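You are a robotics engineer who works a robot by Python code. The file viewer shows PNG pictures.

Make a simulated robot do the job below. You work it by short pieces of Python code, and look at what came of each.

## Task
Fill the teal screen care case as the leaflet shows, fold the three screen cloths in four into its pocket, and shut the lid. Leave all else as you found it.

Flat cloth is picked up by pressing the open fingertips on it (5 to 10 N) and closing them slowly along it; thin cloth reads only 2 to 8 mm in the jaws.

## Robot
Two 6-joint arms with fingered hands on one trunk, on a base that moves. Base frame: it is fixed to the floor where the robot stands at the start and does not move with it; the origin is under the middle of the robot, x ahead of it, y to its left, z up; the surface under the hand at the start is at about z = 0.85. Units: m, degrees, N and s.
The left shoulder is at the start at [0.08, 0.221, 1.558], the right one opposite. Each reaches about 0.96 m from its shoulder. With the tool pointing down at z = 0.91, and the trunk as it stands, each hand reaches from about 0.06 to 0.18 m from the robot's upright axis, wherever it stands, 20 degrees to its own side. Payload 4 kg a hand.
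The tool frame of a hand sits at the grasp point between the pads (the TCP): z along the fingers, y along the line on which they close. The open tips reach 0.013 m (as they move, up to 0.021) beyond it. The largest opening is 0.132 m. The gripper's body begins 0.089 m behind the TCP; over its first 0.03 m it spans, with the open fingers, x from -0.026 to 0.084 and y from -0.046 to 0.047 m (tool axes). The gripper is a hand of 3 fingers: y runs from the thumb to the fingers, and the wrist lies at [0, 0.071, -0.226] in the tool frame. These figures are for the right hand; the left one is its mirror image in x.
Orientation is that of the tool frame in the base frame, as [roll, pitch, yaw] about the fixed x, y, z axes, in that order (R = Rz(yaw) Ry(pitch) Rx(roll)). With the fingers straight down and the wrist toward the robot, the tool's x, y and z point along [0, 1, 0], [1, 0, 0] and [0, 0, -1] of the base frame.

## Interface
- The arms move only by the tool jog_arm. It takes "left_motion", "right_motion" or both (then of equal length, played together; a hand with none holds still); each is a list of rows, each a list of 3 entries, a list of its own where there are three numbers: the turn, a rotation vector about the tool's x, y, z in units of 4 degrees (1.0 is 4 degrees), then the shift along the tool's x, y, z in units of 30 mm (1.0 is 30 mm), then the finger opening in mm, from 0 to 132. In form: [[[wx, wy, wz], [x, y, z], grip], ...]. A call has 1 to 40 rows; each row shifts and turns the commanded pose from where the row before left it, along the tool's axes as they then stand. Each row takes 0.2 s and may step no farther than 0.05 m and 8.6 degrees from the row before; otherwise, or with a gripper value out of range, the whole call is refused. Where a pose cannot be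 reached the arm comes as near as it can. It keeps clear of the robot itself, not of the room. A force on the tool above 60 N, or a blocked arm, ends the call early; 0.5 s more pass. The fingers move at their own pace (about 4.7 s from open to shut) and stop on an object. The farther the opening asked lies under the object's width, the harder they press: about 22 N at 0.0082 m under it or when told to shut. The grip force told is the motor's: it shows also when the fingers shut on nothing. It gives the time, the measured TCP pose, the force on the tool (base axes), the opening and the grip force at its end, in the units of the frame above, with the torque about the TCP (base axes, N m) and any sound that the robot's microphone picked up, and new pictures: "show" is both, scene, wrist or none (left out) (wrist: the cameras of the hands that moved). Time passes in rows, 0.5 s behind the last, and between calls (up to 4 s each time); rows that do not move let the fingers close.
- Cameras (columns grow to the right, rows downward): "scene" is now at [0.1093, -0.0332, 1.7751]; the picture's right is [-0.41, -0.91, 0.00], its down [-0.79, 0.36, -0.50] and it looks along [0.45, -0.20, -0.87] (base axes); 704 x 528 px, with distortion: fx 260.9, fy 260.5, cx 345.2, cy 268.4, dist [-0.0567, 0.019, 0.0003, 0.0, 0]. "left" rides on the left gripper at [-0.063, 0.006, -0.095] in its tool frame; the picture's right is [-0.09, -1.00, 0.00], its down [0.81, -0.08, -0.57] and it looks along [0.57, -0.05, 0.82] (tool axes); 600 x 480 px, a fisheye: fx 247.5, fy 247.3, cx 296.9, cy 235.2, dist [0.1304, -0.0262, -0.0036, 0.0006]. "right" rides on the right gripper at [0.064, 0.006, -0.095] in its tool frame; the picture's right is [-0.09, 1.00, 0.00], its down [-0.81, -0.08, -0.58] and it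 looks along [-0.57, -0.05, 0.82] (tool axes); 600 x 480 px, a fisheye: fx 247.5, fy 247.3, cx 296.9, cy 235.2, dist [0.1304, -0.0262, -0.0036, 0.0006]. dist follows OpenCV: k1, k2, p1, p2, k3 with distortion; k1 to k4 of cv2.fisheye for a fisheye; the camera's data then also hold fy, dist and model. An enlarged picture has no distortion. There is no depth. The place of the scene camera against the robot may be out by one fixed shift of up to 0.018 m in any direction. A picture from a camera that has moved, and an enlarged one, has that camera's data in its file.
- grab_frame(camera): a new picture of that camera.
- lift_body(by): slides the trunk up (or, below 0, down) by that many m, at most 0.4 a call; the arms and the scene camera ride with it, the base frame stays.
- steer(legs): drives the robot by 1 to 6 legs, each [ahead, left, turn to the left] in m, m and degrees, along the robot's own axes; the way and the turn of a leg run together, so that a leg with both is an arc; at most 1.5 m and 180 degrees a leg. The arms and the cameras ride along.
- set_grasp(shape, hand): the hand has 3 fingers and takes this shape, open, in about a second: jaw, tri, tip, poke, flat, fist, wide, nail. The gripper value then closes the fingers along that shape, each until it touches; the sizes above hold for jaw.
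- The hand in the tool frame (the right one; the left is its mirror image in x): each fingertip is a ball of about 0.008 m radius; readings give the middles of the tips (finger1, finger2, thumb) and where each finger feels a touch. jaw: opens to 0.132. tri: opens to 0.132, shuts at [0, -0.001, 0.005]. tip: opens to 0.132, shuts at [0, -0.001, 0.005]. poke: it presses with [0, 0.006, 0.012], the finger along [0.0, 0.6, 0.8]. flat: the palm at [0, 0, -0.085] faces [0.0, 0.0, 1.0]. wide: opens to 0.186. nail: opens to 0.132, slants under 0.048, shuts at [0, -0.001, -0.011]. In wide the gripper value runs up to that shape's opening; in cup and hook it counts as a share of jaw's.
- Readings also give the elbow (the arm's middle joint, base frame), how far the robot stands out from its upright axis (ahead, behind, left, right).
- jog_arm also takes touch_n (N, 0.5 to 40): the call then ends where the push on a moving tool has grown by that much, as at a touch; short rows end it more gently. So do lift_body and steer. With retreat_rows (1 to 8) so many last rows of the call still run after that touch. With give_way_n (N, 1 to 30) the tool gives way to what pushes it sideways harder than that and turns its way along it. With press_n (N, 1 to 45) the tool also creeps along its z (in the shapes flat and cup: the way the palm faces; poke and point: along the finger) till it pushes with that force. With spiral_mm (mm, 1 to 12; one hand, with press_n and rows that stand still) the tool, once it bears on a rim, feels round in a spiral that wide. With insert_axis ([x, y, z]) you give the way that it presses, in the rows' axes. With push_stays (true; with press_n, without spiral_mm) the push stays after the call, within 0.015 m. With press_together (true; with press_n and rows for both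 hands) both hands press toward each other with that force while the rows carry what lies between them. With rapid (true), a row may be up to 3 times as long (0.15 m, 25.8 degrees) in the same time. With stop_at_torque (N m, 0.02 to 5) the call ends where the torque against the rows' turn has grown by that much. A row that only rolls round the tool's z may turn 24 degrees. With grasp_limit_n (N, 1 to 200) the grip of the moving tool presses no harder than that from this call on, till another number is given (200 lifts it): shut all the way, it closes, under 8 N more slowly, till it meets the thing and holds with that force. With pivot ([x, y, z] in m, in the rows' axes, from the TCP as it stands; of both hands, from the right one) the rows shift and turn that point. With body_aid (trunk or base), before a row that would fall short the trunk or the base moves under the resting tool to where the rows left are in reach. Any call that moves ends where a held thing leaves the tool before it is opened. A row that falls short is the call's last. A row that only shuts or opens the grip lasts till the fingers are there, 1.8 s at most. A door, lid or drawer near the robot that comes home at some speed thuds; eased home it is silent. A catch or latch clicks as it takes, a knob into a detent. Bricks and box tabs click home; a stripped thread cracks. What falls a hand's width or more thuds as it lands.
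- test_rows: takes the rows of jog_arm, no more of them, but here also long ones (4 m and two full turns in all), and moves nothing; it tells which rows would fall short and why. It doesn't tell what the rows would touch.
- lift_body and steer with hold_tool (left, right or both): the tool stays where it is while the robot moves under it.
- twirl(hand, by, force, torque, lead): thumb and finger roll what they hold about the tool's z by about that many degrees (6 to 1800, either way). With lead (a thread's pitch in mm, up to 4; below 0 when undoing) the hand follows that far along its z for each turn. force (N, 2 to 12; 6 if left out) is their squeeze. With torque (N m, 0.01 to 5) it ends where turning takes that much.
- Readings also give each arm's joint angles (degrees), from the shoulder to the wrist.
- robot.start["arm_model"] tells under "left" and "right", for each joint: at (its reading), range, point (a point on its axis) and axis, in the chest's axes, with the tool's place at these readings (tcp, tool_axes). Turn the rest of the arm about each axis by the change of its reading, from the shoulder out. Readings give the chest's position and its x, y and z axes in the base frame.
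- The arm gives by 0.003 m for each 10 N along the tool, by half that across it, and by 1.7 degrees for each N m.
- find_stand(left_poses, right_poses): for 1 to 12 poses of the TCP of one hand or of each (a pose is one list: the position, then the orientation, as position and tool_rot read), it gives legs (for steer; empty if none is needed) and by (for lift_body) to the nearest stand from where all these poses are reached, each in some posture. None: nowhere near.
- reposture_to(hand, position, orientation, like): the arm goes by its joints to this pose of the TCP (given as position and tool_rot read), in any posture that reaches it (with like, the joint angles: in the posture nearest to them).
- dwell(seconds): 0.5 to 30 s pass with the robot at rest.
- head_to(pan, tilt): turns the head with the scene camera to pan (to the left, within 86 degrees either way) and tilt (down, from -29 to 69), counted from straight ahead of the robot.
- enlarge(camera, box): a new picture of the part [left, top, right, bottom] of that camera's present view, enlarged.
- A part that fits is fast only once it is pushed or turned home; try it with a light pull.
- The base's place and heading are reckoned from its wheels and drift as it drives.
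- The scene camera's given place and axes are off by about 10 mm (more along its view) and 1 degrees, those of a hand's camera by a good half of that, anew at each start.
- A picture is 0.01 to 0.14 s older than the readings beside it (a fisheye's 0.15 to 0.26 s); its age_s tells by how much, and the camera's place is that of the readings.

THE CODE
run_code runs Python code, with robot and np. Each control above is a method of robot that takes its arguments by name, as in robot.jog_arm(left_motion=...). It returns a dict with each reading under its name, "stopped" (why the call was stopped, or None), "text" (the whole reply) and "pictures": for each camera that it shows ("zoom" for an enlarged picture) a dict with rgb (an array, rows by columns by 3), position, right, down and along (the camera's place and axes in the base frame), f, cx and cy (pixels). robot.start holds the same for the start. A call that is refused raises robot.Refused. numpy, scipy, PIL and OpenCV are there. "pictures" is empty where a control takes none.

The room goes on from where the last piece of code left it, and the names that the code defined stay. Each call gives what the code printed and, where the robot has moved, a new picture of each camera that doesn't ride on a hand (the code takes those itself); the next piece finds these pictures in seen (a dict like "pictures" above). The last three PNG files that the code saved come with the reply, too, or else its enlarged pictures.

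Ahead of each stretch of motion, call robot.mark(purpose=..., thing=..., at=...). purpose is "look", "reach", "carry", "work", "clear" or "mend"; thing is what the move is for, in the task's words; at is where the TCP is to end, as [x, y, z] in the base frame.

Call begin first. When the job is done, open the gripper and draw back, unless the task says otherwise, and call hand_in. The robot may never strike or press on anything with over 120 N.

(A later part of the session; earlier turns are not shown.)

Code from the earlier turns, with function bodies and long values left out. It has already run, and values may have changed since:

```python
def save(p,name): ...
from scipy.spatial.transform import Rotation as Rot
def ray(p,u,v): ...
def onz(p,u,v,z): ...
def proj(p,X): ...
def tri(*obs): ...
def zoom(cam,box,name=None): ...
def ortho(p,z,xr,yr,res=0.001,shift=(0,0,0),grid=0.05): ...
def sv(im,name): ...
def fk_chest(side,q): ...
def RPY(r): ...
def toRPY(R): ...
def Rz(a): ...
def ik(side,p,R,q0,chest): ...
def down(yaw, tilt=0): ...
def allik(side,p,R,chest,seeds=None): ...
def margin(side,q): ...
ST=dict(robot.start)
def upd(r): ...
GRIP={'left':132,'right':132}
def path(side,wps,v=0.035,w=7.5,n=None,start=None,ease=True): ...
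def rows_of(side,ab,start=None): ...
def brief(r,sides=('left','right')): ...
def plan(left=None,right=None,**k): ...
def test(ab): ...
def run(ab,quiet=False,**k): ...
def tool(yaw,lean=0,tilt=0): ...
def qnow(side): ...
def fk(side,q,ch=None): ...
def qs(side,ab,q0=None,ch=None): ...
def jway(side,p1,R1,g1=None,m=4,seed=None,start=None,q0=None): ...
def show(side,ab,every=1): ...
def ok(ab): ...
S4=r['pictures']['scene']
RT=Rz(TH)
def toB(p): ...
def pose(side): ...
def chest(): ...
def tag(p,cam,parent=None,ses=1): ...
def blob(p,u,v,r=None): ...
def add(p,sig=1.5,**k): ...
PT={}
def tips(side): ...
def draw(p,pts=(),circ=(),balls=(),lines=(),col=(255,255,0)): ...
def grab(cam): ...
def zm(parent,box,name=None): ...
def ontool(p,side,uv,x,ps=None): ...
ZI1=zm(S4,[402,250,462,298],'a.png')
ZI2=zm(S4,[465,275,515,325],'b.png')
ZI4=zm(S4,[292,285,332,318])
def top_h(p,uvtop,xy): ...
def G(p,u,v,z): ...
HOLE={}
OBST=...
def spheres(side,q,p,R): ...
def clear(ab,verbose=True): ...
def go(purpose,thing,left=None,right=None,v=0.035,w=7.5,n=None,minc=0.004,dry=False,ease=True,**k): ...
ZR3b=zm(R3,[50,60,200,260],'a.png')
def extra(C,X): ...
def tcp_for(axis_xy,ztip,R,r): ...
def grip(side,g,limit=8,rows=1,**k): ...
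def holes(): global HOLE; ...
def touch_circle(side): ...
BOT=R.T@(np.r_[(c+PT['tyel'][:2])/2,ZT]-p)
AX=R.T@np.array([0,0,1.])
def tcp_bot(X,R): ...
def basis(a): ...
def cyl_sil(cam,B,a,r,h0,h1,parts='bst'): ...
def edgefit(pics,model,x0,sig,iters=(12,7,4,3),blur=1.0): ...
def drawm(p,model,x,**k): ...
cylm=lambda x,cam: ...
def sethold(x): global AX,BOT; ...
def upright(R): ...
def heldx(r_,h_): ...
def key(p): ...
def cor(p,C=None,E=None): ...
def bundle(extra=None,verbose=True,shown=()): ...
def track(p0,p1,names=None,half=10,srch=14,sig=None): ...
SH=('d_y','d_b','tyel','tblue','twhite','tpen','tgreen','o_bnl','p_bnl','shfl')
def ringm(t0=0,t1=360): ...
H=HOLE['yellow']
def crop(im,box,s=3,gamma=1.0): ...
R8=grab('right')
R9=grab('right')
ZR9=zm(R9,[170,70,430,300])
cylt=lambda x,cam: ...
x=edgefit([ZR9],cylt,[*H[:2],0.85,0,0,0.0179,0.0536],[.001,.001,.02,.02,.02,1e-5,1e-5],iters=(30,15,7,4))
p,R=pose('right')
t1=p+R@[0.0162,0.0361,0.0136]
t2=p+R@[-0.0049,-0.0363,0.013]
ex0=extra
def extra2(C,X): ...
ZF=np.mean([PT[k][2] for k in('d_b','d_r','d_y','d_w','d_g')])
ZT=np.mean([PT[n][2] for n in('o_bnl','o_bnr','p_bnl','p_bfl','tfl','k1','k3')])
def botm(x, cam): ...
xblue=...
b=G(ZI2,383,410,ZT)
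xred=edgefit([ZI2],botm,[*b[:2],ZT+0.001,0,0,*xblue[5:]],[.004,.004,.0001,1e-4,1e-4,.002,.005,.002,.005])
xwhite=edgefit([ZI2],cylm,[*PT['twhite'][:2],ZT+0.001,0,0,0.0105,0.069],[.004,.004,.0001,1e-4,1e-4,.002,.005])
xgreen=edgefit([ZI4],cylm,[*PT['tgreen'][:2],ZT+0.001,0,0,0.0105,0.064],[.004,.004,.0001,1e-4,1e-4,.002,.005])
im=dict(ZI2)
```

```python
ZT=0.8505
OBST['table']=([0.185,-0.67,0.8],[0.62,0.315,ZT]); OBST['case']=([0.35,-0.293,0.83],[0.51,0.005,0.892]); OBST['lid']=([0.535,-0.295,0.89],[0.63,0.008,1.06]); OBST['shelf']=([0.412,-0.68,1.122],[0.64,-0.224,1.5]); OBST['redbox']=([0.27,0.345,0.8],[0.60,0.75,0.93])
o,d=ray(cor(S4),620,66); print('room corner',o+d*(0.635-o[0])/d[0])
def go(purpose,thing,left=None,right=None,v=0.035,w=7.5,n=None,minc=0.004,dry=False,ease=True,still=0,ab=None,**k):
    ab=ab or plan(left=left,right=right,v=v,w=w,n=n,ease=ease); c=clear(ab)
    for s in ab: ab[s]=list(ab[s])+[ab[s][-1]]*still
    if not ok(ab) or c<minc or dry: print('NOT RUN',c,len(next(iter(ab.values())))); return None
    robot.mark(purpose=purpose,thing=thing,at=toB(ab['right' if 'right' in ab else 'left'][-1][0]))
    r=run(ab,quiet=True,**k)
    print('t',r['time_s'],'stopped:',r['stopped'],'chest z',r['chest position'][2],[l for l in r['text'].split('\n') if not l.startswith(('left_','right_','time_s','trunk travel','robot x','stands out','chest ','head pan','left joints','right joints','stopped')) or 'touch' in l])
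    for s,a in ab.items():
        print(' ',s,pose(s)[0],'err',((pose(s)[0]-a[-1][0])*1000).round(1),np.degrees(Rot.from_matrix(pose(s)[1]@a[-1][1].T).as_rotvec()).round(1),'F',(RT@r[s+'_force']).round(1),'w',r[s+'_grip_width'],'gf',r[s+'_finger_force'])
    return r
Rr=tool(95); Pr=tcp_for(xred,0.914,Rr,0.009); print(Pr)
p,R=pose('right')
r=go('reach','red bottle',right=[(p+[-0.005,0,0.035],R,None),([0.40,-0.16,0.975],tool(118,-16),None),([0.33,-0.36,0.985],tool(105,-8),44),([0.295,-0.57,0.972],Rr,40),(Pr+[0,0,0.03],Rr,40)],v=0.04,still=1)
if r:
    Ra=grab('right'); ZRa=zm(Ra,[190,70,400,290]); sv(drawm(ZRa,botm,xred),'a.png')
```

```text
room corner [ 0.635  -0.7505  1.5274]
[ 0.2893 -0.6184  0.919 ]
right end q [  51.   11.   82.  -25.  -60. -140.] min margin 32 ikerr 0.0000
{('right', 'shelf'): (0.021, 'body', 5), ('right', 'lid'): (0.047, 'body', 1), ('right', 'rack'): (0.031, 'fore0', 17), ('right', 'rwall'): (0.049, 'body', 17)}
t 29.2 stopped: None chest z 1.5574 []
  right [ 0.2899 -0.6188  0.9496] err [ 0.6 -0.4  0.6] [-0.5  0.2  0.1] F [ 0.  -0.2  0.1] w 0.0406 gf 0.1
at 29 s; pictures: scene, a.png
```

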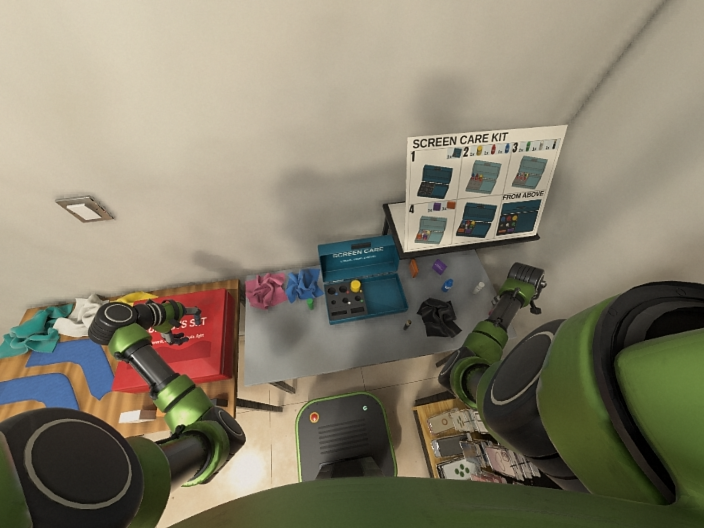

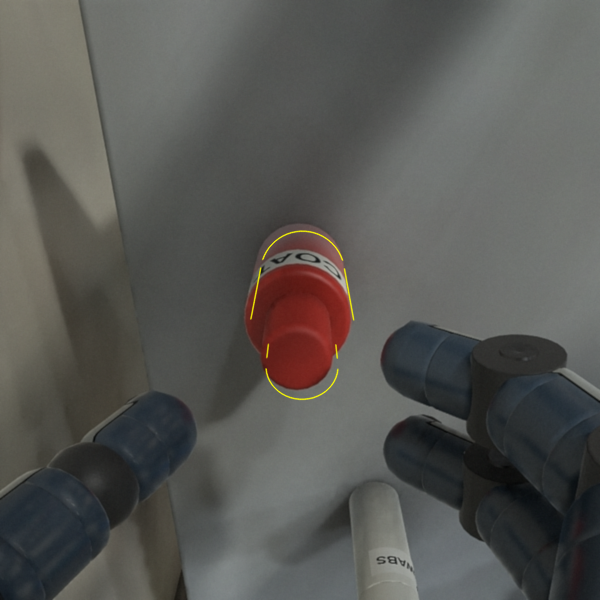

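```python
xr=edgefit([ZRa],botm,xred,[.005,.005,.0003,1e-4,1e-4,.001,.002,.001,.002],iters=(14,8,4,3)); print(xr)
Pr=tcp_for(xr,0.9145,Rr,0.009)
def pick(thing,P,R,g0,g1,limit=8,v=0.012,side='right'):
    ab=plan(**{side:[(P,R,g0)]},v=v); ab[side]+= [(P,R,g1)]*2
    return go('reach',thing,ab=ab,grasp_limit_n=limit)
r=pick('red bottle',Pr,Rr,32,4,limit=9)
print(ST['right_fingertips'],touch_circle('right'))
Rb=grab('right'); ZRb=zm(Rb,[190,70,400,290])
xh=edgefit([ZRb],botm,xr,[.004,.004,.0005,.08,.08,1e-5,1e-5,1e-5,1e-5]); print(xh); sv(drawm(ZRb,botm,xh),'a.png')
```

```text
[ 0.2869 -0.6173  0.8516  0.     -0.      0.0149  0.052   0.0089  0.0711]
right end q [  51.   11.   77.  -26.  -56. -137.] min margin 33 ikerr 0.0000
{('right', 'rack'): (0.029, 'fore0', 3), ('right', 'rwall'): (0.047, 'body', 3)}
t 31.8 stopped: None chest z 1.5574 ['right_touch: [[0.0073, 0.0093, 0.0051], [-0.006, 0.0075, 0.0037], [0.0011, -0.0063, 0.0041]]']
  right [ 0.2873 -0.6189  0.9205] err [0.2 0.7 1. ] [ 0.1 -0.3  0.1] F [ 0.2 -0.8  0.5] w 0.0112 gf 6.4
[[0.0118, 0.0139, 0.0049], [-0.0118, 0.0122, 0.0055], [-0.0001, -0.013, 0.003]] (array([ 0.2856, -0.6165]), np.float64(0.008903849087054487))
[ 0.2886 -0.6184  0.8509 -0.0091  0.0325  0.0149  0.052   0.0089  0.0711]
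at 32 s; pictures: scene, a.png
```

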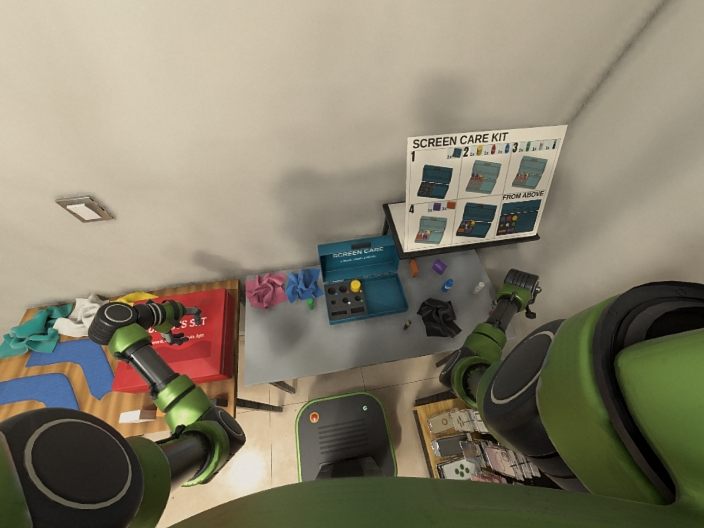

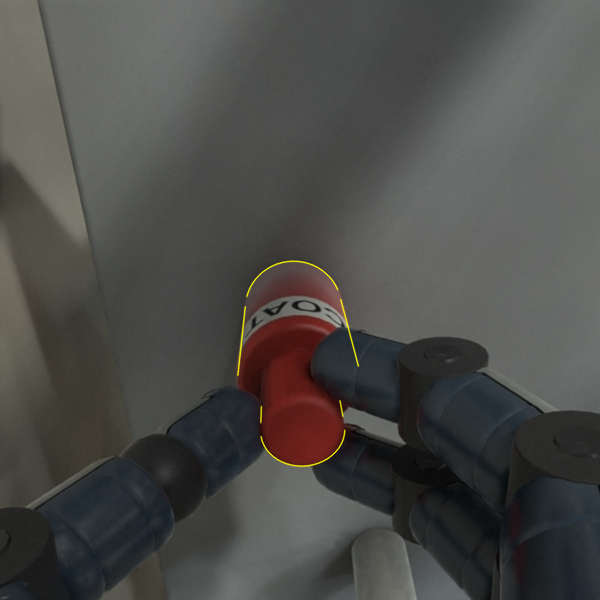

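```python
sethold(xh); p,R=pose('right'); H=HOLE['red']; Rp_=upright(tool(138))
r=go('carry','red bottle',right=[(p+[0.002,0.003,0.035],R,None),([0.315,-0.55,0.995],tool(104),None),([0.345,-0.30,1.005],tool(122),None),([0.375,-0.12,0.995],Rp_,None),(tcp_bot(H+[-0.03,0.003,0.022],Rp_),Rp_,None),(tcp_bot(H+[0,0,0.008],Rp_),Rp_,None)],v=0.04,still=2)
def heldv(rest):
    p,R=pose('right'); a=R@AX; return np.r_[p+R@BOT,a[0]/a[2],a[1]/a[2],rest]
RH={'yellow':0.0185,'red':0.0155,'blue':0.0155,'green':0.0115,'white':0.0115,'pen':0.0086}
def look_hole(model,rest,name,vis,box=(170,50,430,300)):
    global Rh,ZRh
    Rh=grab('right'); ZRh=zm(Rh,box)
    x0=heldv(rest); x=edgefit([ZRh],model,x0,[.004,.004,.0007,.08,.08]+[1e-5]*len(rest)); print('held',x0[:5],'->',x[:5])
    t=np.radians(np.linspace(0,348,30))
    def hm(d,cam): return [np.c_[HOLE[k][0]+d[0]+RH[k]*np.cos(t),HOLE[k][1]+d[1]+RH[k]*np.sin(t),np.full(len(t),ZF+d[2])] for k in vis]
    d=edgefit([ZRh],hm,[0,0,0],[.003,.003,.001],iters=(10,6,4,3)); print('holes shift',d)
    sv(drawm(ZRh,model,x,circ=[(HOLE[k]+d,RH[k]) for k in set(vis)|{name}]),'a.png')
    print('bottom - hole',x[:3]-HOLE[name]-d)
    return x,HOLE[name]+d
if r: x,Hh=look_hole(botm,xh[5:],'red',['white','green','pen'])
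```

```text
right end q [ -22.   13.   82.  -34.  -78. -114.] min margin 27 ikerr 0.0000
{('right', 'shelf'): (0.012, 'body', 12), ('right', 'lid'): (0.018, 'body', 19), ('right', 'rack'): (0.029, 'fore0', 1), ('right', 'rwall'): (0.049, 'body', 1)}
t 37.3 stopped: None chest z 1.5574 ['right_touch: [[0.0087, 0.0095, 0.0049], [-0.0062, 0.0078, 0.0051], [0.0014, -0.0056, 0.0038]]']
  right [ 0.4774 -0.0695  0.9636] err [ 1.8 -0.9  0.3] [-0.   0.  -0.2] F [-0.5 -0.7  0.6] w 0.0096 gf 6.2
held [ 0.4759 -0.067   0.8941  0.0005  0.0006] -> [ 0.474  -0.069   0.8946  0.0218  0.0167]
holes shift [-0.0016  0.0001  0.0001]
bottom - hole [ 0.0015 -0.003   0.0087]
at 37 s; pictures: scene, a.png
```

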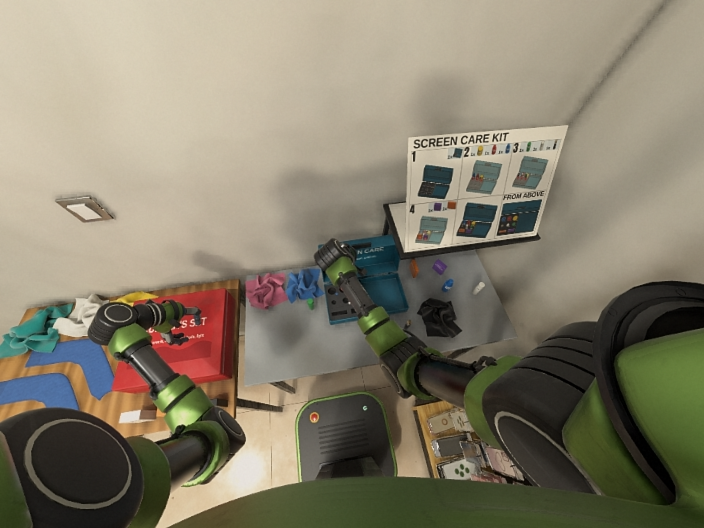

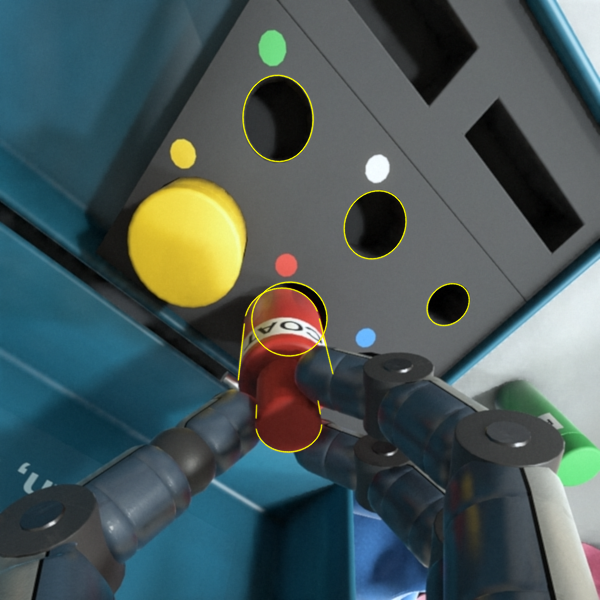

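```python
def insert(thing,x,Hh,depth=0.029,tn=4):
    sethold(x); Rp_=upright(pose('right')[1])
    r=go('carry',thing,right=[(tcp_bot(Hh+[0,0,0.003],Rp_),Rp_,None),(tcp_bot(Hh+[0,0,-0.008],Rp_),Rp_,None),(tcp_bot(Hh+[0,0,-depth],Rp_),Rp_,None)],v=0.005,touch_n=tn)
    p,R=pose('right'); print('bottom - hole',p+R@BOT-Hh)
    return r
r=insert('red bottle',x,Hh)
Rc=grab('right'); ZRc=zm(Rc,[170,50,430,300],'a.png')
```

```text
right end q [ -22.   12.   76.  -35.  -72. -109.] min margin 37 ikerr 0.0000
{('right', 'lid'): (0.016, 'body', 10)}
t 39.9 stopped: None chest z 1.5575 ['right_touch: [[0.0081, 0.0087, 0.0055], [-0.0057, 0.0077, 0.0057], [0.001, -0.0065, 0.0047]]']
  right [ 0.4745 -0.067   0.9276] err [0.2 0.6 1.6] [-0.1 -0.1 -0. ] F [0.2 0.1 4. ] w 0.0102 gf 9.1
bottom - hole [ 0.0003  0.0004 -0.0274]
at 40 s; pictures: scene, a.png
```

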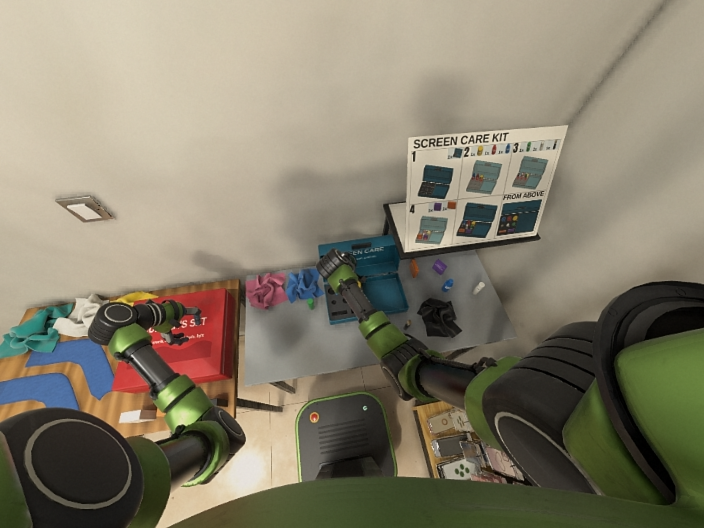

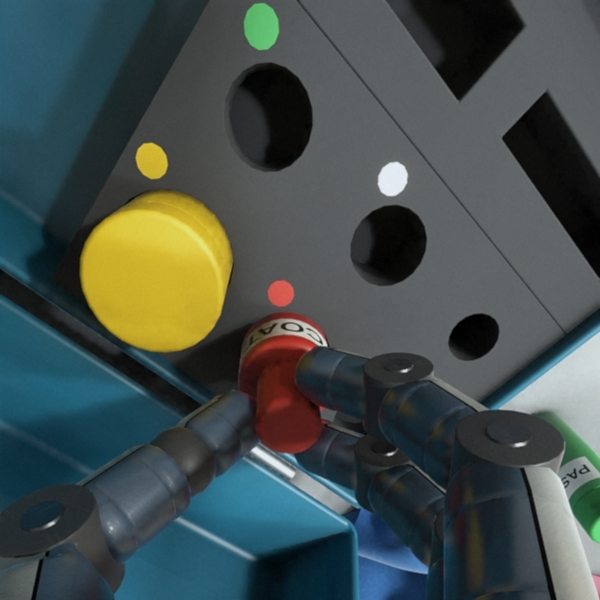

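```python
Rb_=tool(122,-16); Pb=tcp_for(xblue,0.915,Rb_,0.009); print(Pb)
def release(thing,g,side='right'):
    robot.mark(purpose='clear',thing=thing,at=toB(pose(side)[0]))
    r=upd(robot.jog_arm(**{side+'_motion':[[[0,0,0],[0,0,0],g]]})); GRIP[side]=g; print('released',r[side+'_grip_width'],r.get(side+'_touch'))
p,R=pose('right')
wp=[(p+[-0.003,0,0.028],R,None),([0.40,-0.10,0.975],tool(130,-8),38),([0.35,-0.28,0.975],Rb_,40),([0.37,-0.45,0.965],Rb_,40),(Pb-0.03*Rb_[:,2],Rb_,40)]
if clear(plan(right=wp,v=0.04))>0.005:
    release('red bottle',28)
    r=go('reach','blue bottle',right=wp,v=0.04,still=2)
    Ra=grab('right'); ZRa=zm(Ra,[190,70,400,290])
    xr=edgefit([ZRa],botm,xblue,[.005,.005,.0003,1e-4,1e-4,.001,.002,.001,.002],iters=(14,8,4,3)); print(xr)
    sv(drawm(ZRa,botm,xr),'a.png'); save(Ra,'b.png')
    ZRbox=zm(Ra,[250,180,480,340],'c.png')
```

```text
[ 0.4249 -0.4746  0.9198]
right end q [  38.    5.   87.   -2.  -50. -153.] min margin 17 ikerr 0.0000
{('right', 'shelf'): (0.006, 'body2', 15), ('right', 'lid'): (0.019, 'body', 1)}
released 0.0294 None
right end q [  38.    5.   87.   -2.  -50. -153.] min margin 17 ikerr 0.0000
{('right', 'shelf'): (0.006, 'body2', 15), ('right', 'lid'): (0.019, 'body', 1)}
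t 45.4 stopped: None chest z 1.5574 []
  right [ 0.4179 -0.479   0.9476] err [ 0.  -0.1 -1. ] [ 0.2 -0.2  0. ] F [-0.1 -0.3  0.9] w 0.0403 gf 0.1
[ 0.4234 -0.4714  0.8518 -0.     -0.      0.015   0.052   0.009   0.0713]
at 45 s; pictures: scene, a.png, b.png, c.png
```

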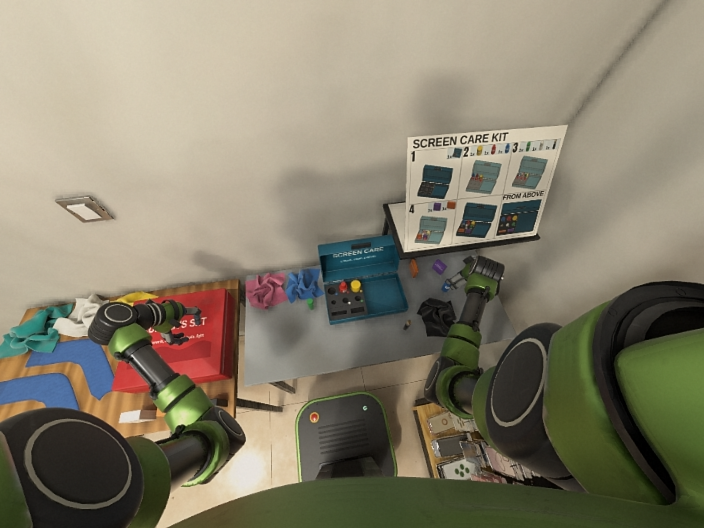

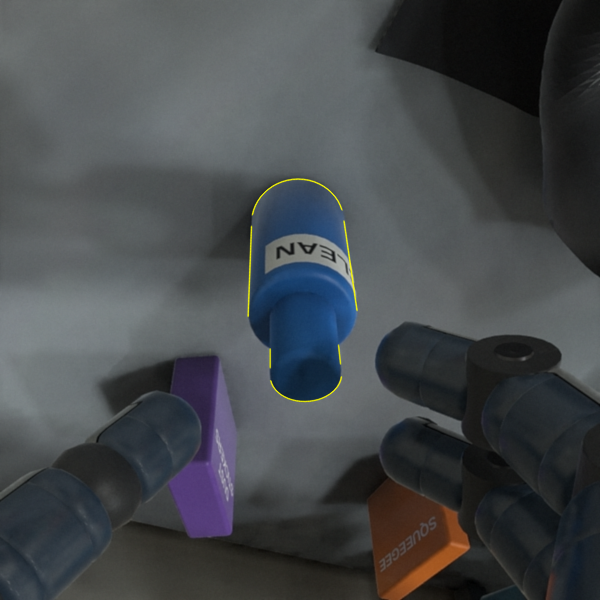

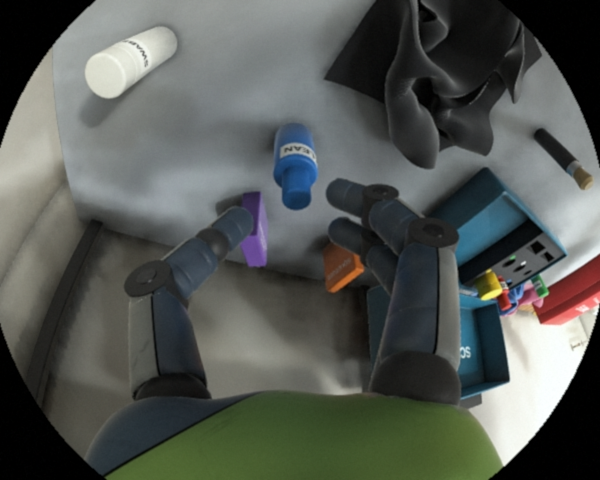

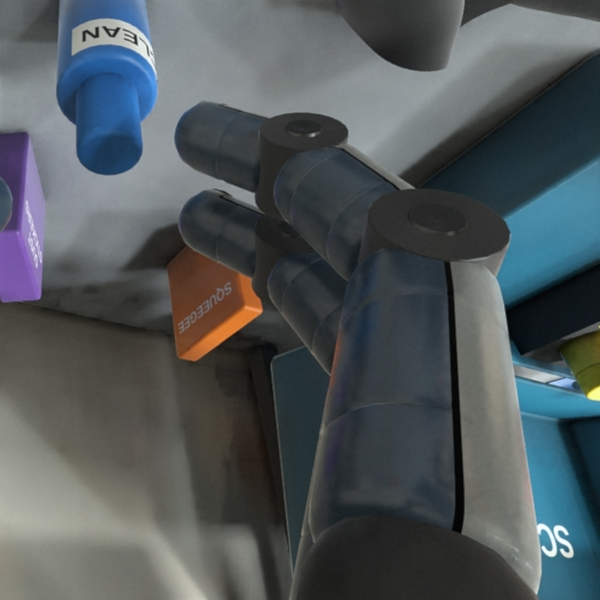

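```python
Rblue=Ra; ZRblue=ZRa; ZRwh=zm(Ra,[70,10,200,120]); ZRpen=zm(Ra,[520,110,600,200]); ZRk=zm(Ra,[310,0,560,190])
Pb=tcp_for(xr,0.9150,Rb_,0.009)
r=pick('blue bottle',Pb,Rb_,32,4,limit=9)
print(ST['right_fingertips'],touch_circle('right'))
Rb=grab('right'); ZRb=zm(Rb,[190,70,400,290])
xh=edgefit([ZRb],botm,xr,[.004,.004,.0005,.08,.08,1e-5,1e-5,1e-5,1e-5]); print(xh); sv(drawm(ZRb,botm,xh),'b.png')
if 0.007<ST['right_grip_width']<0.016 and np.hypot(xh[3],xh[4])<0.15:
    sethold(xh); p,R=pose('right'); H=HOLE['blue']+[-0.0016,0,0]; Rp_=upright(tool(140,-16))
    r=go('carry','blue bottle',right=[(p+[-0.012,0,0.025],R,None),([0.37,-0.44,0.975],R,None),([0.35,-0.30,1.0],tool(128,-16),None),([0.37,-0.11,0.995],Rp_,None),(tcp_bot(H+[-0.035,0.0,0.02],Rp_),Rp_,None),(tcp_bot(H+[0,0,0.008],Rp_),Rp_,None)],v=0.04,still=2)
    if r: x,Hh=look_hole(botm,xh[5:],'blue',['white','green','pen'])
```

```text
right end q [  37.    6.   82.   -3.  -45. -151.] min margin 20 ikerr 0.0000
{('right', 'shelf'): (0.008, 'w2', 1)}
t 48.0 stopped: None chest z 1.5574 ['right_touch: [[0.0078, 0.0098, 0.0051], [-0.0065, 0.0092, 0.0035], [-0.0001, -0.0046, 0.0023]]']
  right [ 0.4227 -0.4741  0.9192] err [-0.6 -0.2 -0.6] [-0.1  0.  -0. ] F [-0.2 -0.9  1. ] w 0.0119 gf 9.1
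[[0.012, 0.014, 0.0055], [-0.012, 0.0118, 0.0043], [0.0004, -0.012, 0.0032]] (array([ 0.4209, -0.4706]), np.float64(0.008629307832328596))
[ 0.4245 -0.4717  0.8538 -0.0591 -0.0074  0.015   0.052   0.009   0.0713]
right end q [ -24.    8.   86.  -32.  -69. -106.] min margin 18 ikerr 0.0000
{('right', 'shelf'): (0.012, 'w2', 1), ('right', 'lid'): (0.035, 'body', 16)}
t 52.4 stopped: None chest z 1.5574 ['right_touch: [[0.0067, 0.0095, 0.0049], [-0.0075, 0.0089, 0.0029], [-0.0002, -0.0067, 0.0021]]']
  right [ 0.4757 -0.0222  0.9604] err [1.1 0.5 1.2] [ 0.1  0.1 -0.1] F [-0.5 -0.3  0.7] w 0.0116 gf 8.8
held [ 0.473  -0.0209  0.895   0.0017 -0.0015] -> [ 0.474  -0.0209  0.8947 -0.0057  0.002 ]
holes shift [-0.0019 -0.0001 -0.0002]
bottom - hole [0.0023 0.0007 0.0091]
at 52 s; pictures: scene, b.png, a.png
```

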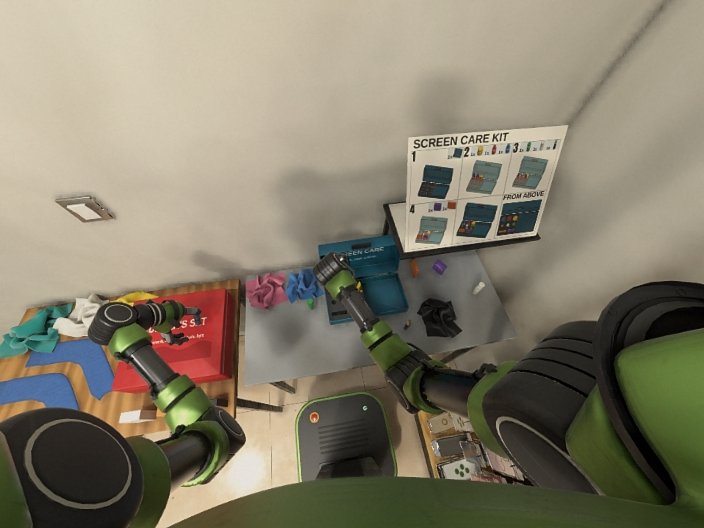

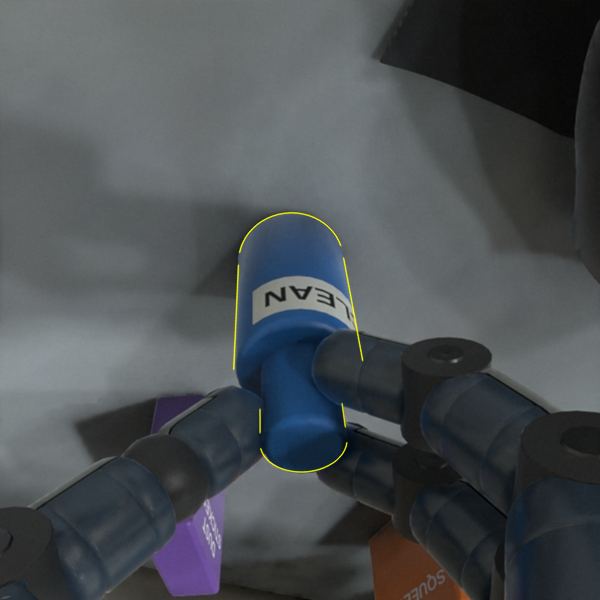

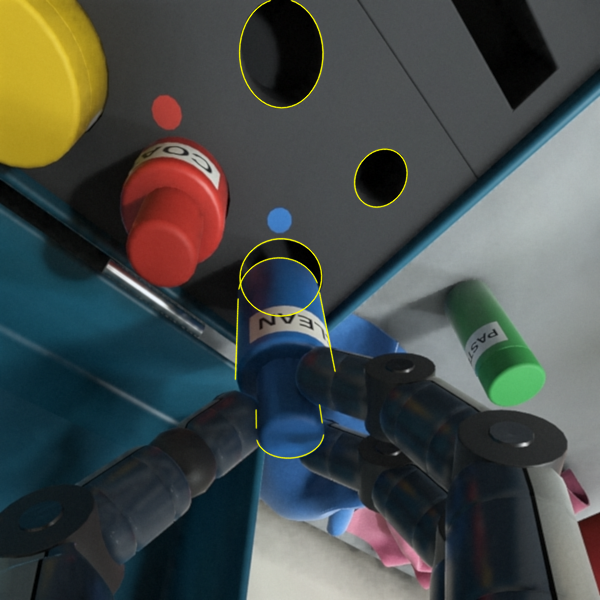

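```python
ZRg=zm(Rh,[330,120,430,240])
xg=edgefit([ZRg],cylm,xgreen,[.005,.005,.0003,1e-4,1e-4,.001,.002],iters=(25,14,8,4,3)); print(xg,xgreen); sv(drawm(ZRg,cylm,xg),'b.png')
r=insert('blue bottle',x,Hh)
Rc=grab('right'); ZRc=zm(Rc,[170,50,430,300],'a.png')
```

```text
[ 0.4294  0.0642  0.8516 -0.      0.      0.0108  0.065 ] [ 0.4273  0.0638  0.8517 -0.      0.      0.0107  0.0661]
right end q [ -24.    9.   80.  -33.  -64. -102.] min margin 46 ikerr 0.0000
{('right', 'lid'): (0.032, 'body', 10)}
t 55.0 stopped: stopped in row 10 (right hand): the force on the tool changed by as much as was asked; the commanded pose now lies on the row's line, as far along as the tool got chest z 1.5574 ['right_touch: [[0.0068, 0.0091, 0.0057], [-0.0071, 0.0086, 0.0027], [-0.0005, -0.0063, 0.0043]]']
  right [ 0.4739 -0.0231  0.9266] err [ 0.1 -0.1  4.3] [-0.2  0.2  0.1] F [-0.5 -0.4  2.6] w 0.0106 gf 9.0
bottom - hole [-0.0002 -0.0003 -0.0246]
at 55 s; pictures: scene, b.png, a.png
```

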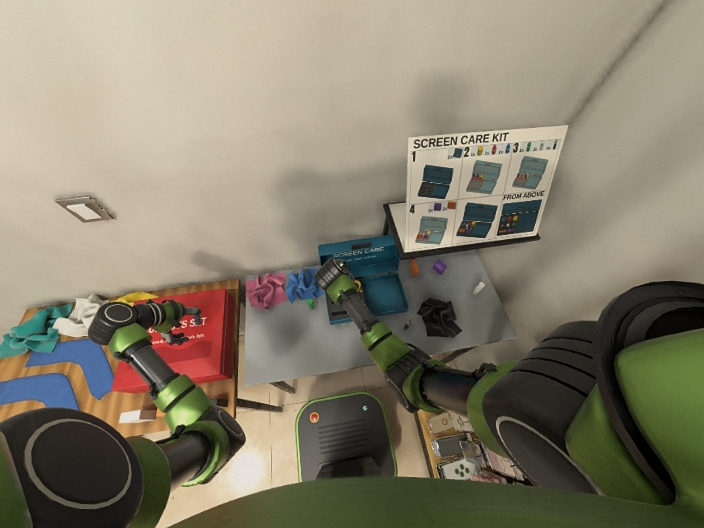

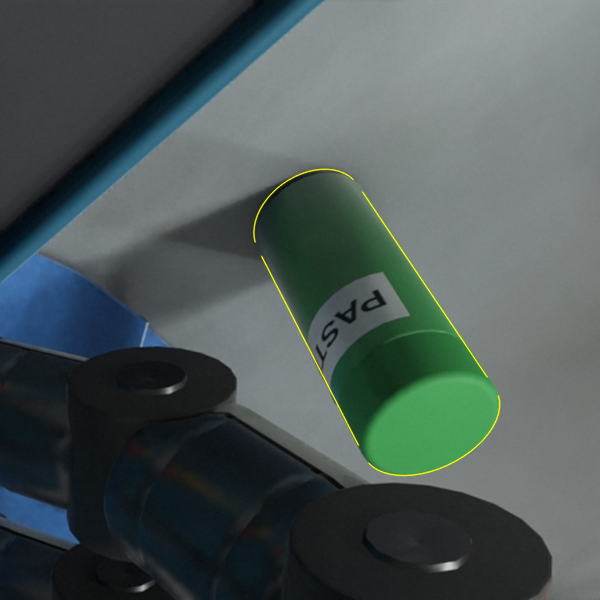

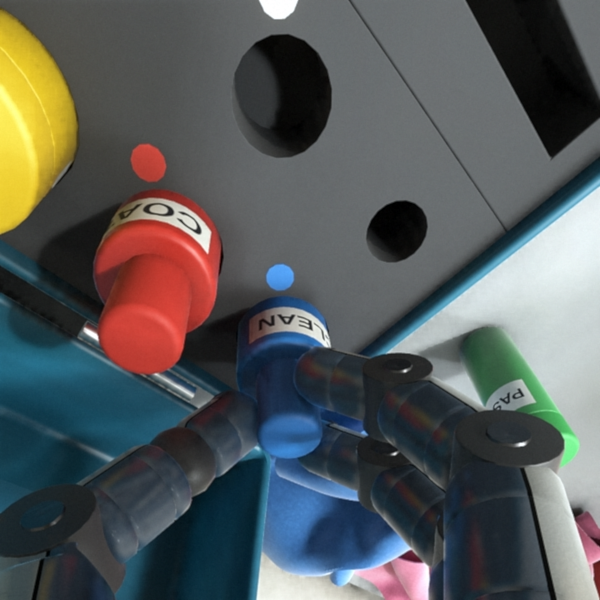

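```python
xg[:2]=(xg[:2]+xgreen[:2])/2
Rg=tool(138); Pg=tcp_for(xg,0.906,Rg,0.0108); p,R=pose('right')
release('blue bottle',28)
wp=[(p+[-0.003,0,0.028],R,32),([0.452,0.022,0.962],tool(139,-8),38),(Pg+[0,0,0.032],Rg,38),(Pg,Rg,36)]
ab=plan(right=wp,v=0.018); ab['right']+=[(Pg,Rg,6)]*2
r=go('reach','green tube',ab=ab,grasp_limit_n=9)
print(ST['right_fingertips'],touch_circle('right'))
Rb=grab('right'); ZRb=zm(Rb,[190,70,400,290])
xh=edgefit([ZRb],cylm,xg,[.004,.004,.0005,.08,.08,1e-5,1e-5]); print(xh); sv(drawm(ZRb,cylm,xh),'b.png')
if 0.009<ST['right_grip_width']<0.022 and np.hypot(xh[3],xh[4])<0.15:
    sethold(xh); p,R=pose('right'); H=HOLE['green']+[-0.0016,0,0]; Rp_=upright(tool(128))
    r=go('carry','green tube',right=[(p+[-0.004,0,0.035],R,None),([0.41,0.02,0.972],R,None),([0.408,-0.07,0.972],Rp_,None),(tcp_bot(H+[0,0,0.008],Rp_),Rp_,None)],v=0.03,still=2)
    if r: x,Hh=look_hole(cylm,xh[5:],'green',['white','pen'])
```

```text
released 0.0284 None
right end q [-39.  18.  65. -40. -79. -93.] min margin 31 ikerr 0.0000
{('right', 'lid'): (0.032, 'body', 1)}
t 59.9 stopped: None chest z 1.5574 ['right_touch: [[0.0071, 0.0093, 0.0047], [-0.0077, 0.011, 0.0047], [-0.0003, -0.01, 0.0044]]']
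  right [0.4304 0.0626 0.9109] err [ 0.6 -0.  -0.1] [ 0.2 -0.2 -0. ] F [ 0.1 -0.4  1.2] w 0.0158 gf 6.0
[[0.0116, 0.0134, 0.0056], [-0.0122, 0.0159, 0.0048], [-0.0001, -0.0152, 0.004]] (array([0.4302, 0.0646]), np.float64(0.011495263665957703))
[ 0.431   0.0649  0.8523 -0.0202 -0.0038  0.0108  0.065 ]
right end q [ -19.    5.   90.  -37.  -83. -108.] min margin 25 ikerr 0.0000
{}
t 62.4 stopped: None chest z 1.5574 ['right_touch: [[0.0075, 0.0096, 0.0053], [-0.0078, 0.0113, 0.0049], [-0.0009, -0.0089, 0.0046]]']
  right [ 0.4251 -0.1165  0.9531] err [-0.6 -0.2  0.7] [ 0.  -0.   0.1] F [-0.2 -0.   0.5] w 0.0149 gf 6.4
held [ 0.4249 -0.1143  0.8945 -0.0007 -0.0002] -> [ 0.4247 -0.1161  0.8947  0.001   0.0284]
holes shift [ 0.0078  0.0094 -0.0167]
bottom - hole [-0.0102 -0.0113  0.0255]
at 62 s; pictures: scene, b.png, a.png
```

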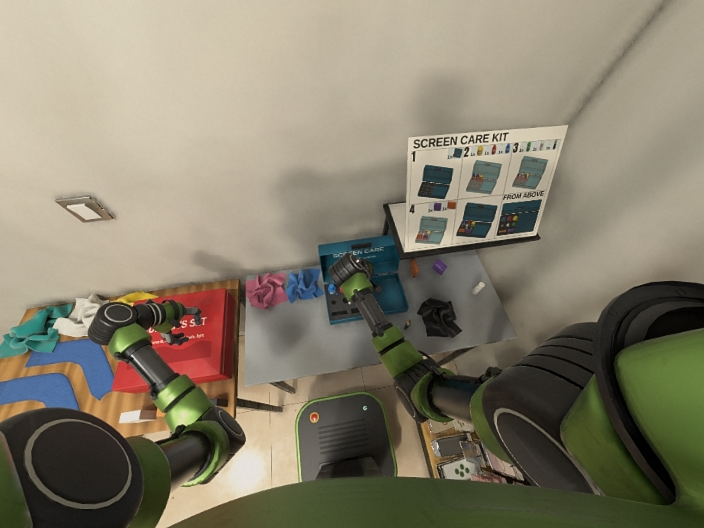

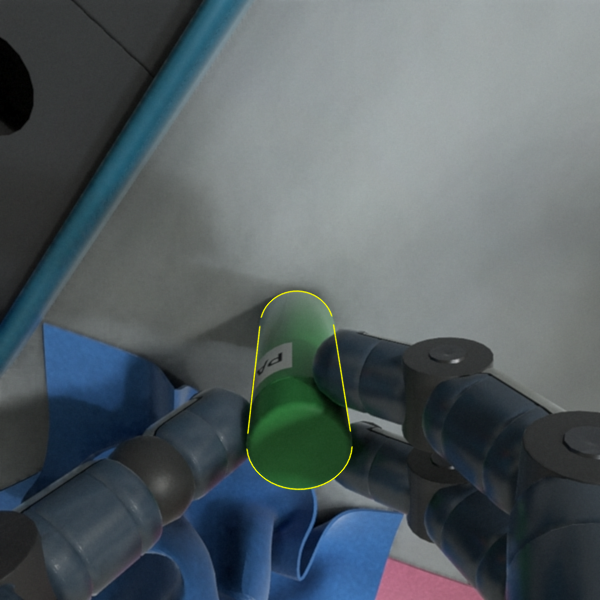

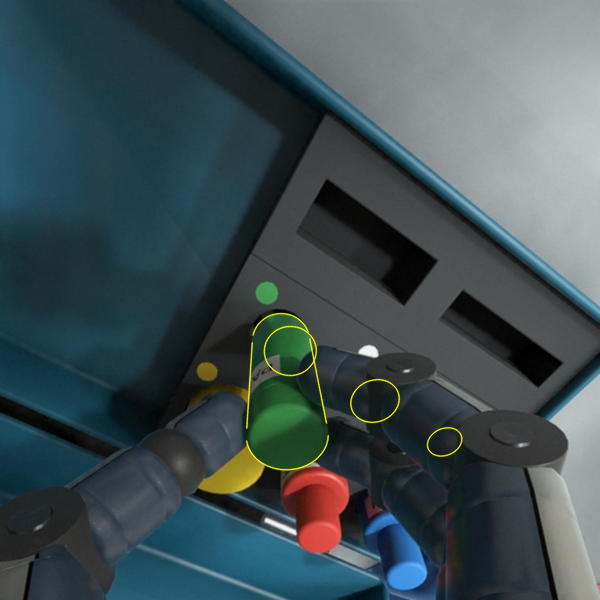

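```python
def slotm(d,cam):
    out=[]
    for s in 'po':
        c=[PT[s+k]+d for k in('bl','br','fr','fl')]
        for i in range(4): out.append(np.linspace(c[i],c[(i+1)%4],14)[2:-2])
    return out
def slotshift(Z,dots=()):
    d=edgefit([Z],slotm,[-0.001,0,0],[.003,.003,.0007],iters=(10,6,4,3))
    for k in dots:
        uv=proj(cor(Z),PT[k]+d)[0]; print(k,G(Z,*blob(Z,*uv),ZF+d[2])-PT[k])
    return d
d=slotshift(ZRh,['d_g','d_y']); Hh=HOLE['green']+d; print(d,x[:3]-Hh)
im=dict(ZRh); im['rgb']=drawm(ZRh,slotm,d)
sv(crop(drawm(im,cylm,x,circ=[(Hh,0.0115)]),(150,150,600,500),2),'a.png')
```

```text
d_g [-0.0005 -0.0017  0.    ]
d_y [-0.0006 -0.0015  0.0001]
[-0.0007 -0.0024  0.    ] [-0.0017  0.0005  0.0088]
at 62 s; pictures: a.png
```

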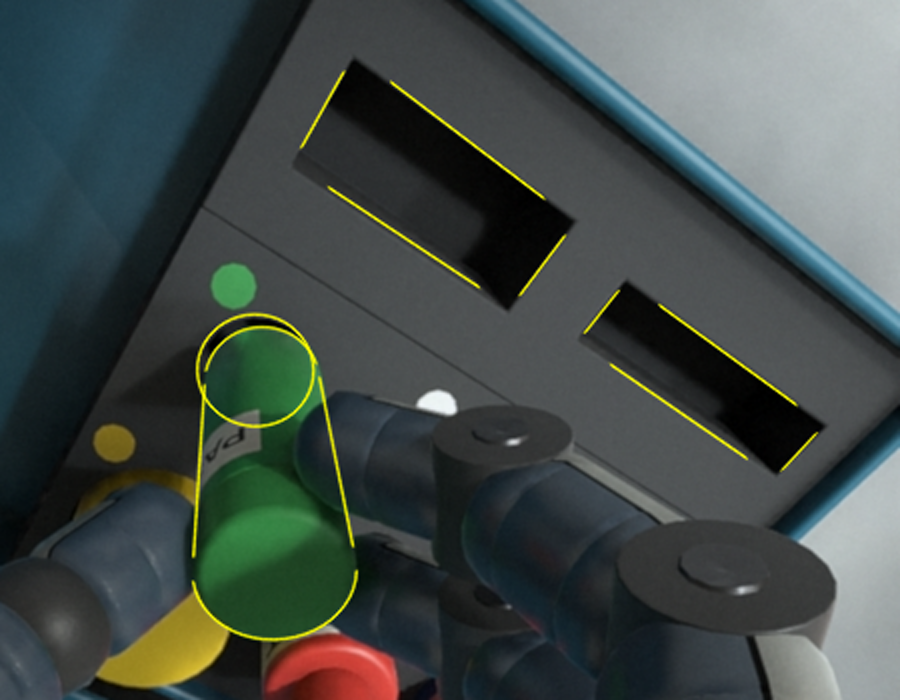

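```python
Hh=HOLE['green']+[-0.0006,-0.0018,0]
r=insert('green tube',x,Hh)
Rc=grab('right'); ZRc=zm(Rc,[170,50,430,300],'a.png')
xw=edgefit([ZRwh],cylm,xwhite,[.005,.005,.0003,1e-4,1e-4,.001,.002],iters=(25,14,8,4,3)); print(xw,xwhite)
sv(np.hstack([drawm(ZRwh,cylm,xw),ZRpen['rgb']]),'b.png')
```

```text
right end q [ -18.    5.   84.  -36.  -77. -105.] min margin 33 ikerr 0.0000
{}
t 65.2 stopped: stopped in row 10 (right hand): the force on the tool changed by as much as was asked; the commanded pose now lies on the row's line, as far along as the tool got chest z 1.5574 ['right_touch: [[0.0069, 0.0093, 0.0051], [-0.0075, 0.011, 0.0043], [0.0006, -0.0087, 0.003]]']
  right [ 0.4269 -0.1177  0.9179] err [0.1 0.3 2.7] [ 0.1 -0.   0.1] F [-0.4  0.2  1. ] w 0.0158 gf 8.4
bottom - hole [ 0.0001  0.0004 -0.0263]
[ 0.39   -0.5852  0.8517  0.      0.      0.0111  0.0692] [ 0.3922 -0.5852  0.8517  0.      0.      0.0109  0.0682]
at 65 s; pictures: scene, a.png, b.png
```

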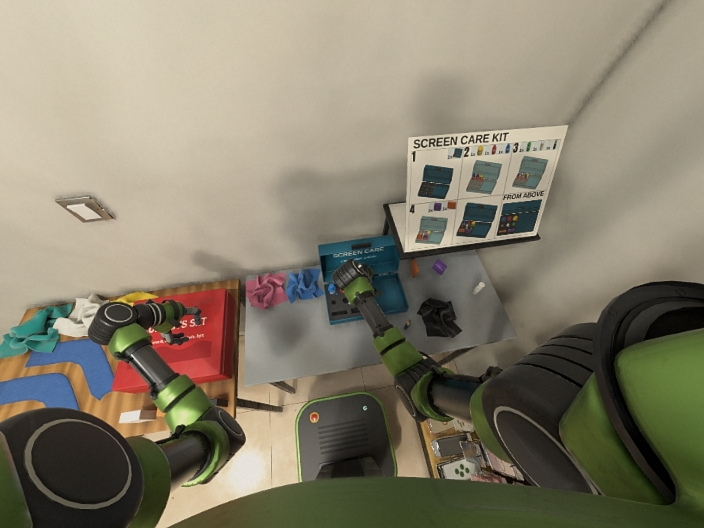

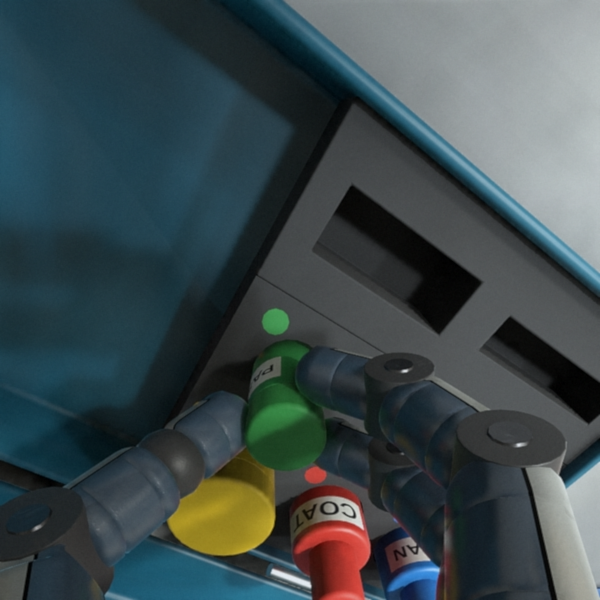

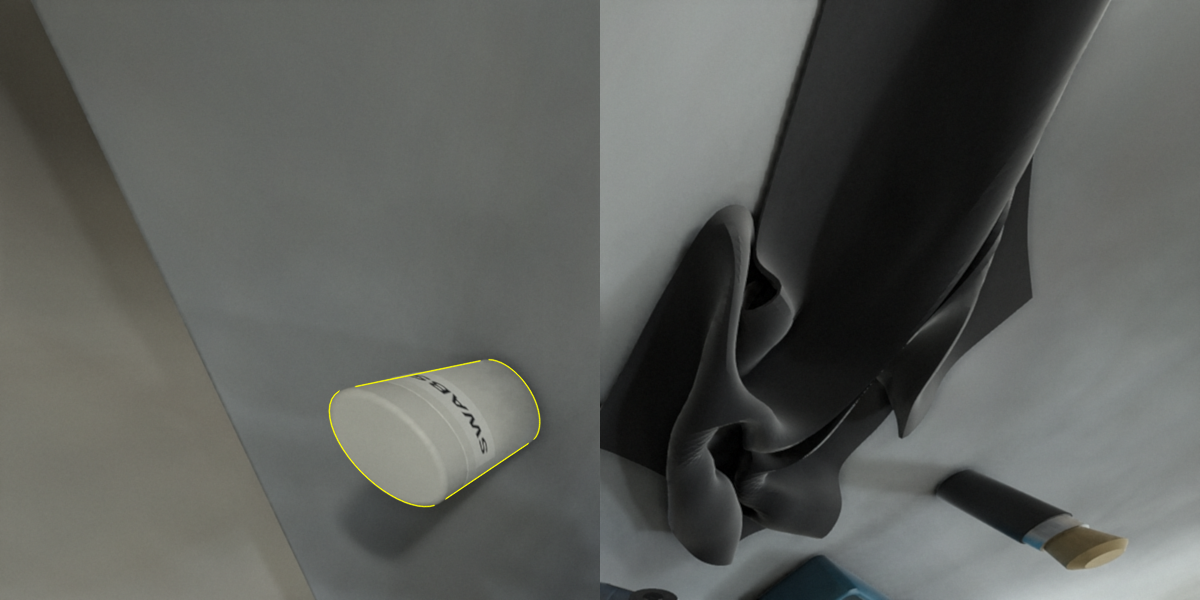

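```python
Rw=tool(110,-12); Pw=tcp_for([0.3895,-0.5850],0.909,Rw,0.011); p,R=pose('right')
wp=[(p+[-0.003,0,0.032],R,32),([0.365,-0.17,0.975],tool(124,-6),38),([0.34,-0.36,0.975],tool(116,-12),40),([0.355,-0.55,0.962],Rw,40),(Pw-0.028*Rw[:,2],Rw,40),(Pw,Rw,38)]
ab=plan(right=wp[:-1],v=0.04); ab['right']+=path('right',wp[-1:],v=0.012,start=wp[-2][:2])
ab['right']=[(a,b,max(g,32) if i<len(ab['right'])-3 else 38) for i,(a,b,g) in enumerate(ab['right'])]+[(Pw,Rw,6)]*2
if clear(ab)>0.005:
    release('green tube',32)
    r=go('reach','white tube',ab=ab,grasp_limit_n=9)
    print(ST['right_fingertips'],touch_circle('right'))
    Rb=grab('right'); ZRb=zm(Rb,[190,70,400,290])
    xh=edgefit([ZRb],cylm,xw,[.004,.004,.0005,.08,.08,1e-5,1e-5]); print(xh); sv(drawm(ZRb,cylm,xh),'b.png')
    if 0.009<ST['right_grip_width']<0.022 and np.hypot(xh[3],xh[4])<0.15:
        sethold(xh); p,R=pose('right'); H=HOLE['white']+[-0.0012,-0.001,0]; Rp_=upright(tool(135,-12))
        r=go('carry','white tube',right=[(p+[-0.01,0,0.025],R,None),([0.35,-0.53,0.975],R,None),([0.345,-0.30,1.0],tool(122,-12),None),([0.365,-0.12,0.99],Rp_,None),(tcp_bot(H+[-0.03,0.0,0.018],Rp_),Rp_,None),(tcp_bot(H+[0,0,0.008],Rp_),Rp_,None)],v=0.04,still=2)
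        if r:
            Rh=grab('right'); ZRh=zm(Rh,(170,50,430,300)); x0=heldv(xh[5:]); x=edgefit([ZRh],cylm,x0,[.004,.004,.0007,.08,.08,1e-5,1e-5]); print(x0,x)
            d=slotshift(ZRh,['d_g','d_w']); Hh=HOLE['white']+d; print(d,x[:3]-Hh)
            im=dict(ZRh); im['rgb']=drawm(ZRh,slotm,d); sv(crop(drawm(im,cylm,x,circ=[(Hh,0.0115)]),(100,100,550,500),2),'a.png')
```

```text
right end q [  47.   14.   70.   -9.  -44. -148.] min margin 22 ikerr 0.0000
{('right', 'shelf'): (0.028, 'body2', 16), ('right', 'rack'): (0.036, 'elbow', 21)}
released 0.0327 None
right end q [  47.   14.   70.   -9.  -44. -148.] min margin 22 ikerr 0.0000
{('right', 'shelf'): (0.028, 'body2', 16), ('right', 'rack'): (0.036, 'elbow', 21)}
t 72.3 stopped: None chest z 1.5574 ['right_touch: [[0.0066, 0.0111, 0.0054], [-0.0076, 0.0121, 0.0051], [-0.0014, -0.0076, 0.0039]]']
  right [ 0.3876 -0.5875  0.9141] err [-1.6 -0.4  0.2] [0.  0.2 0. ] F [-0.2 -0.5  1.4] w 0.0135 gf 8.9
[[0.0115, 0.0149, 0.0052], [-0.0121, 0.0168, 0.006], [-0.0003, -0.0142, 0.0038]] (array([ 0.3885, -0.5837]), np.float64(0.010863681111427869))
[ 0.3906 -0.587   0.8518  0.0026  0.0638  0.0111  0.0692]
right end q [ -20.   -1.   97.  -30.  -71. -106.] min margin 21 ikerr 0.0000
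{('right', 'shelf'): (0.034, 'w2', 1), ('right', 'rack'): (0.039, 'elbow', 1)}
t 76.6 stopped: None chest z 1.5574 ['right_touch: [[0.0067, 0.0107, 0.0051], [-0.0091, 0.0108, 0.0052], [-0.0004, -0.0082, 0.0043]]']
  right [ 0.4269 -0.0719  0.9556] err [ 2.5  1.  -0.4] [-0.2 -0.2 -0.3] F [-0.7 -0.5  1.2] w 0.0135 gf 9.2
[ 0.4282 -0.0667  0.8934 -0.0036  0.0029  0.0111  0.0692] [ 0.4274 -0.0664  0.8937  0.0079 -0.0203  0.0111  0.0692]
d_g [-0.0018  0.0002  0.0002]
d_w [-0.002   0.0001  0.0001]
[-0.0019 -0.0004  0.0002] [0.0027 0.0005 0.0077]
at 77 s; pictures: scene, b.png, a.png
```

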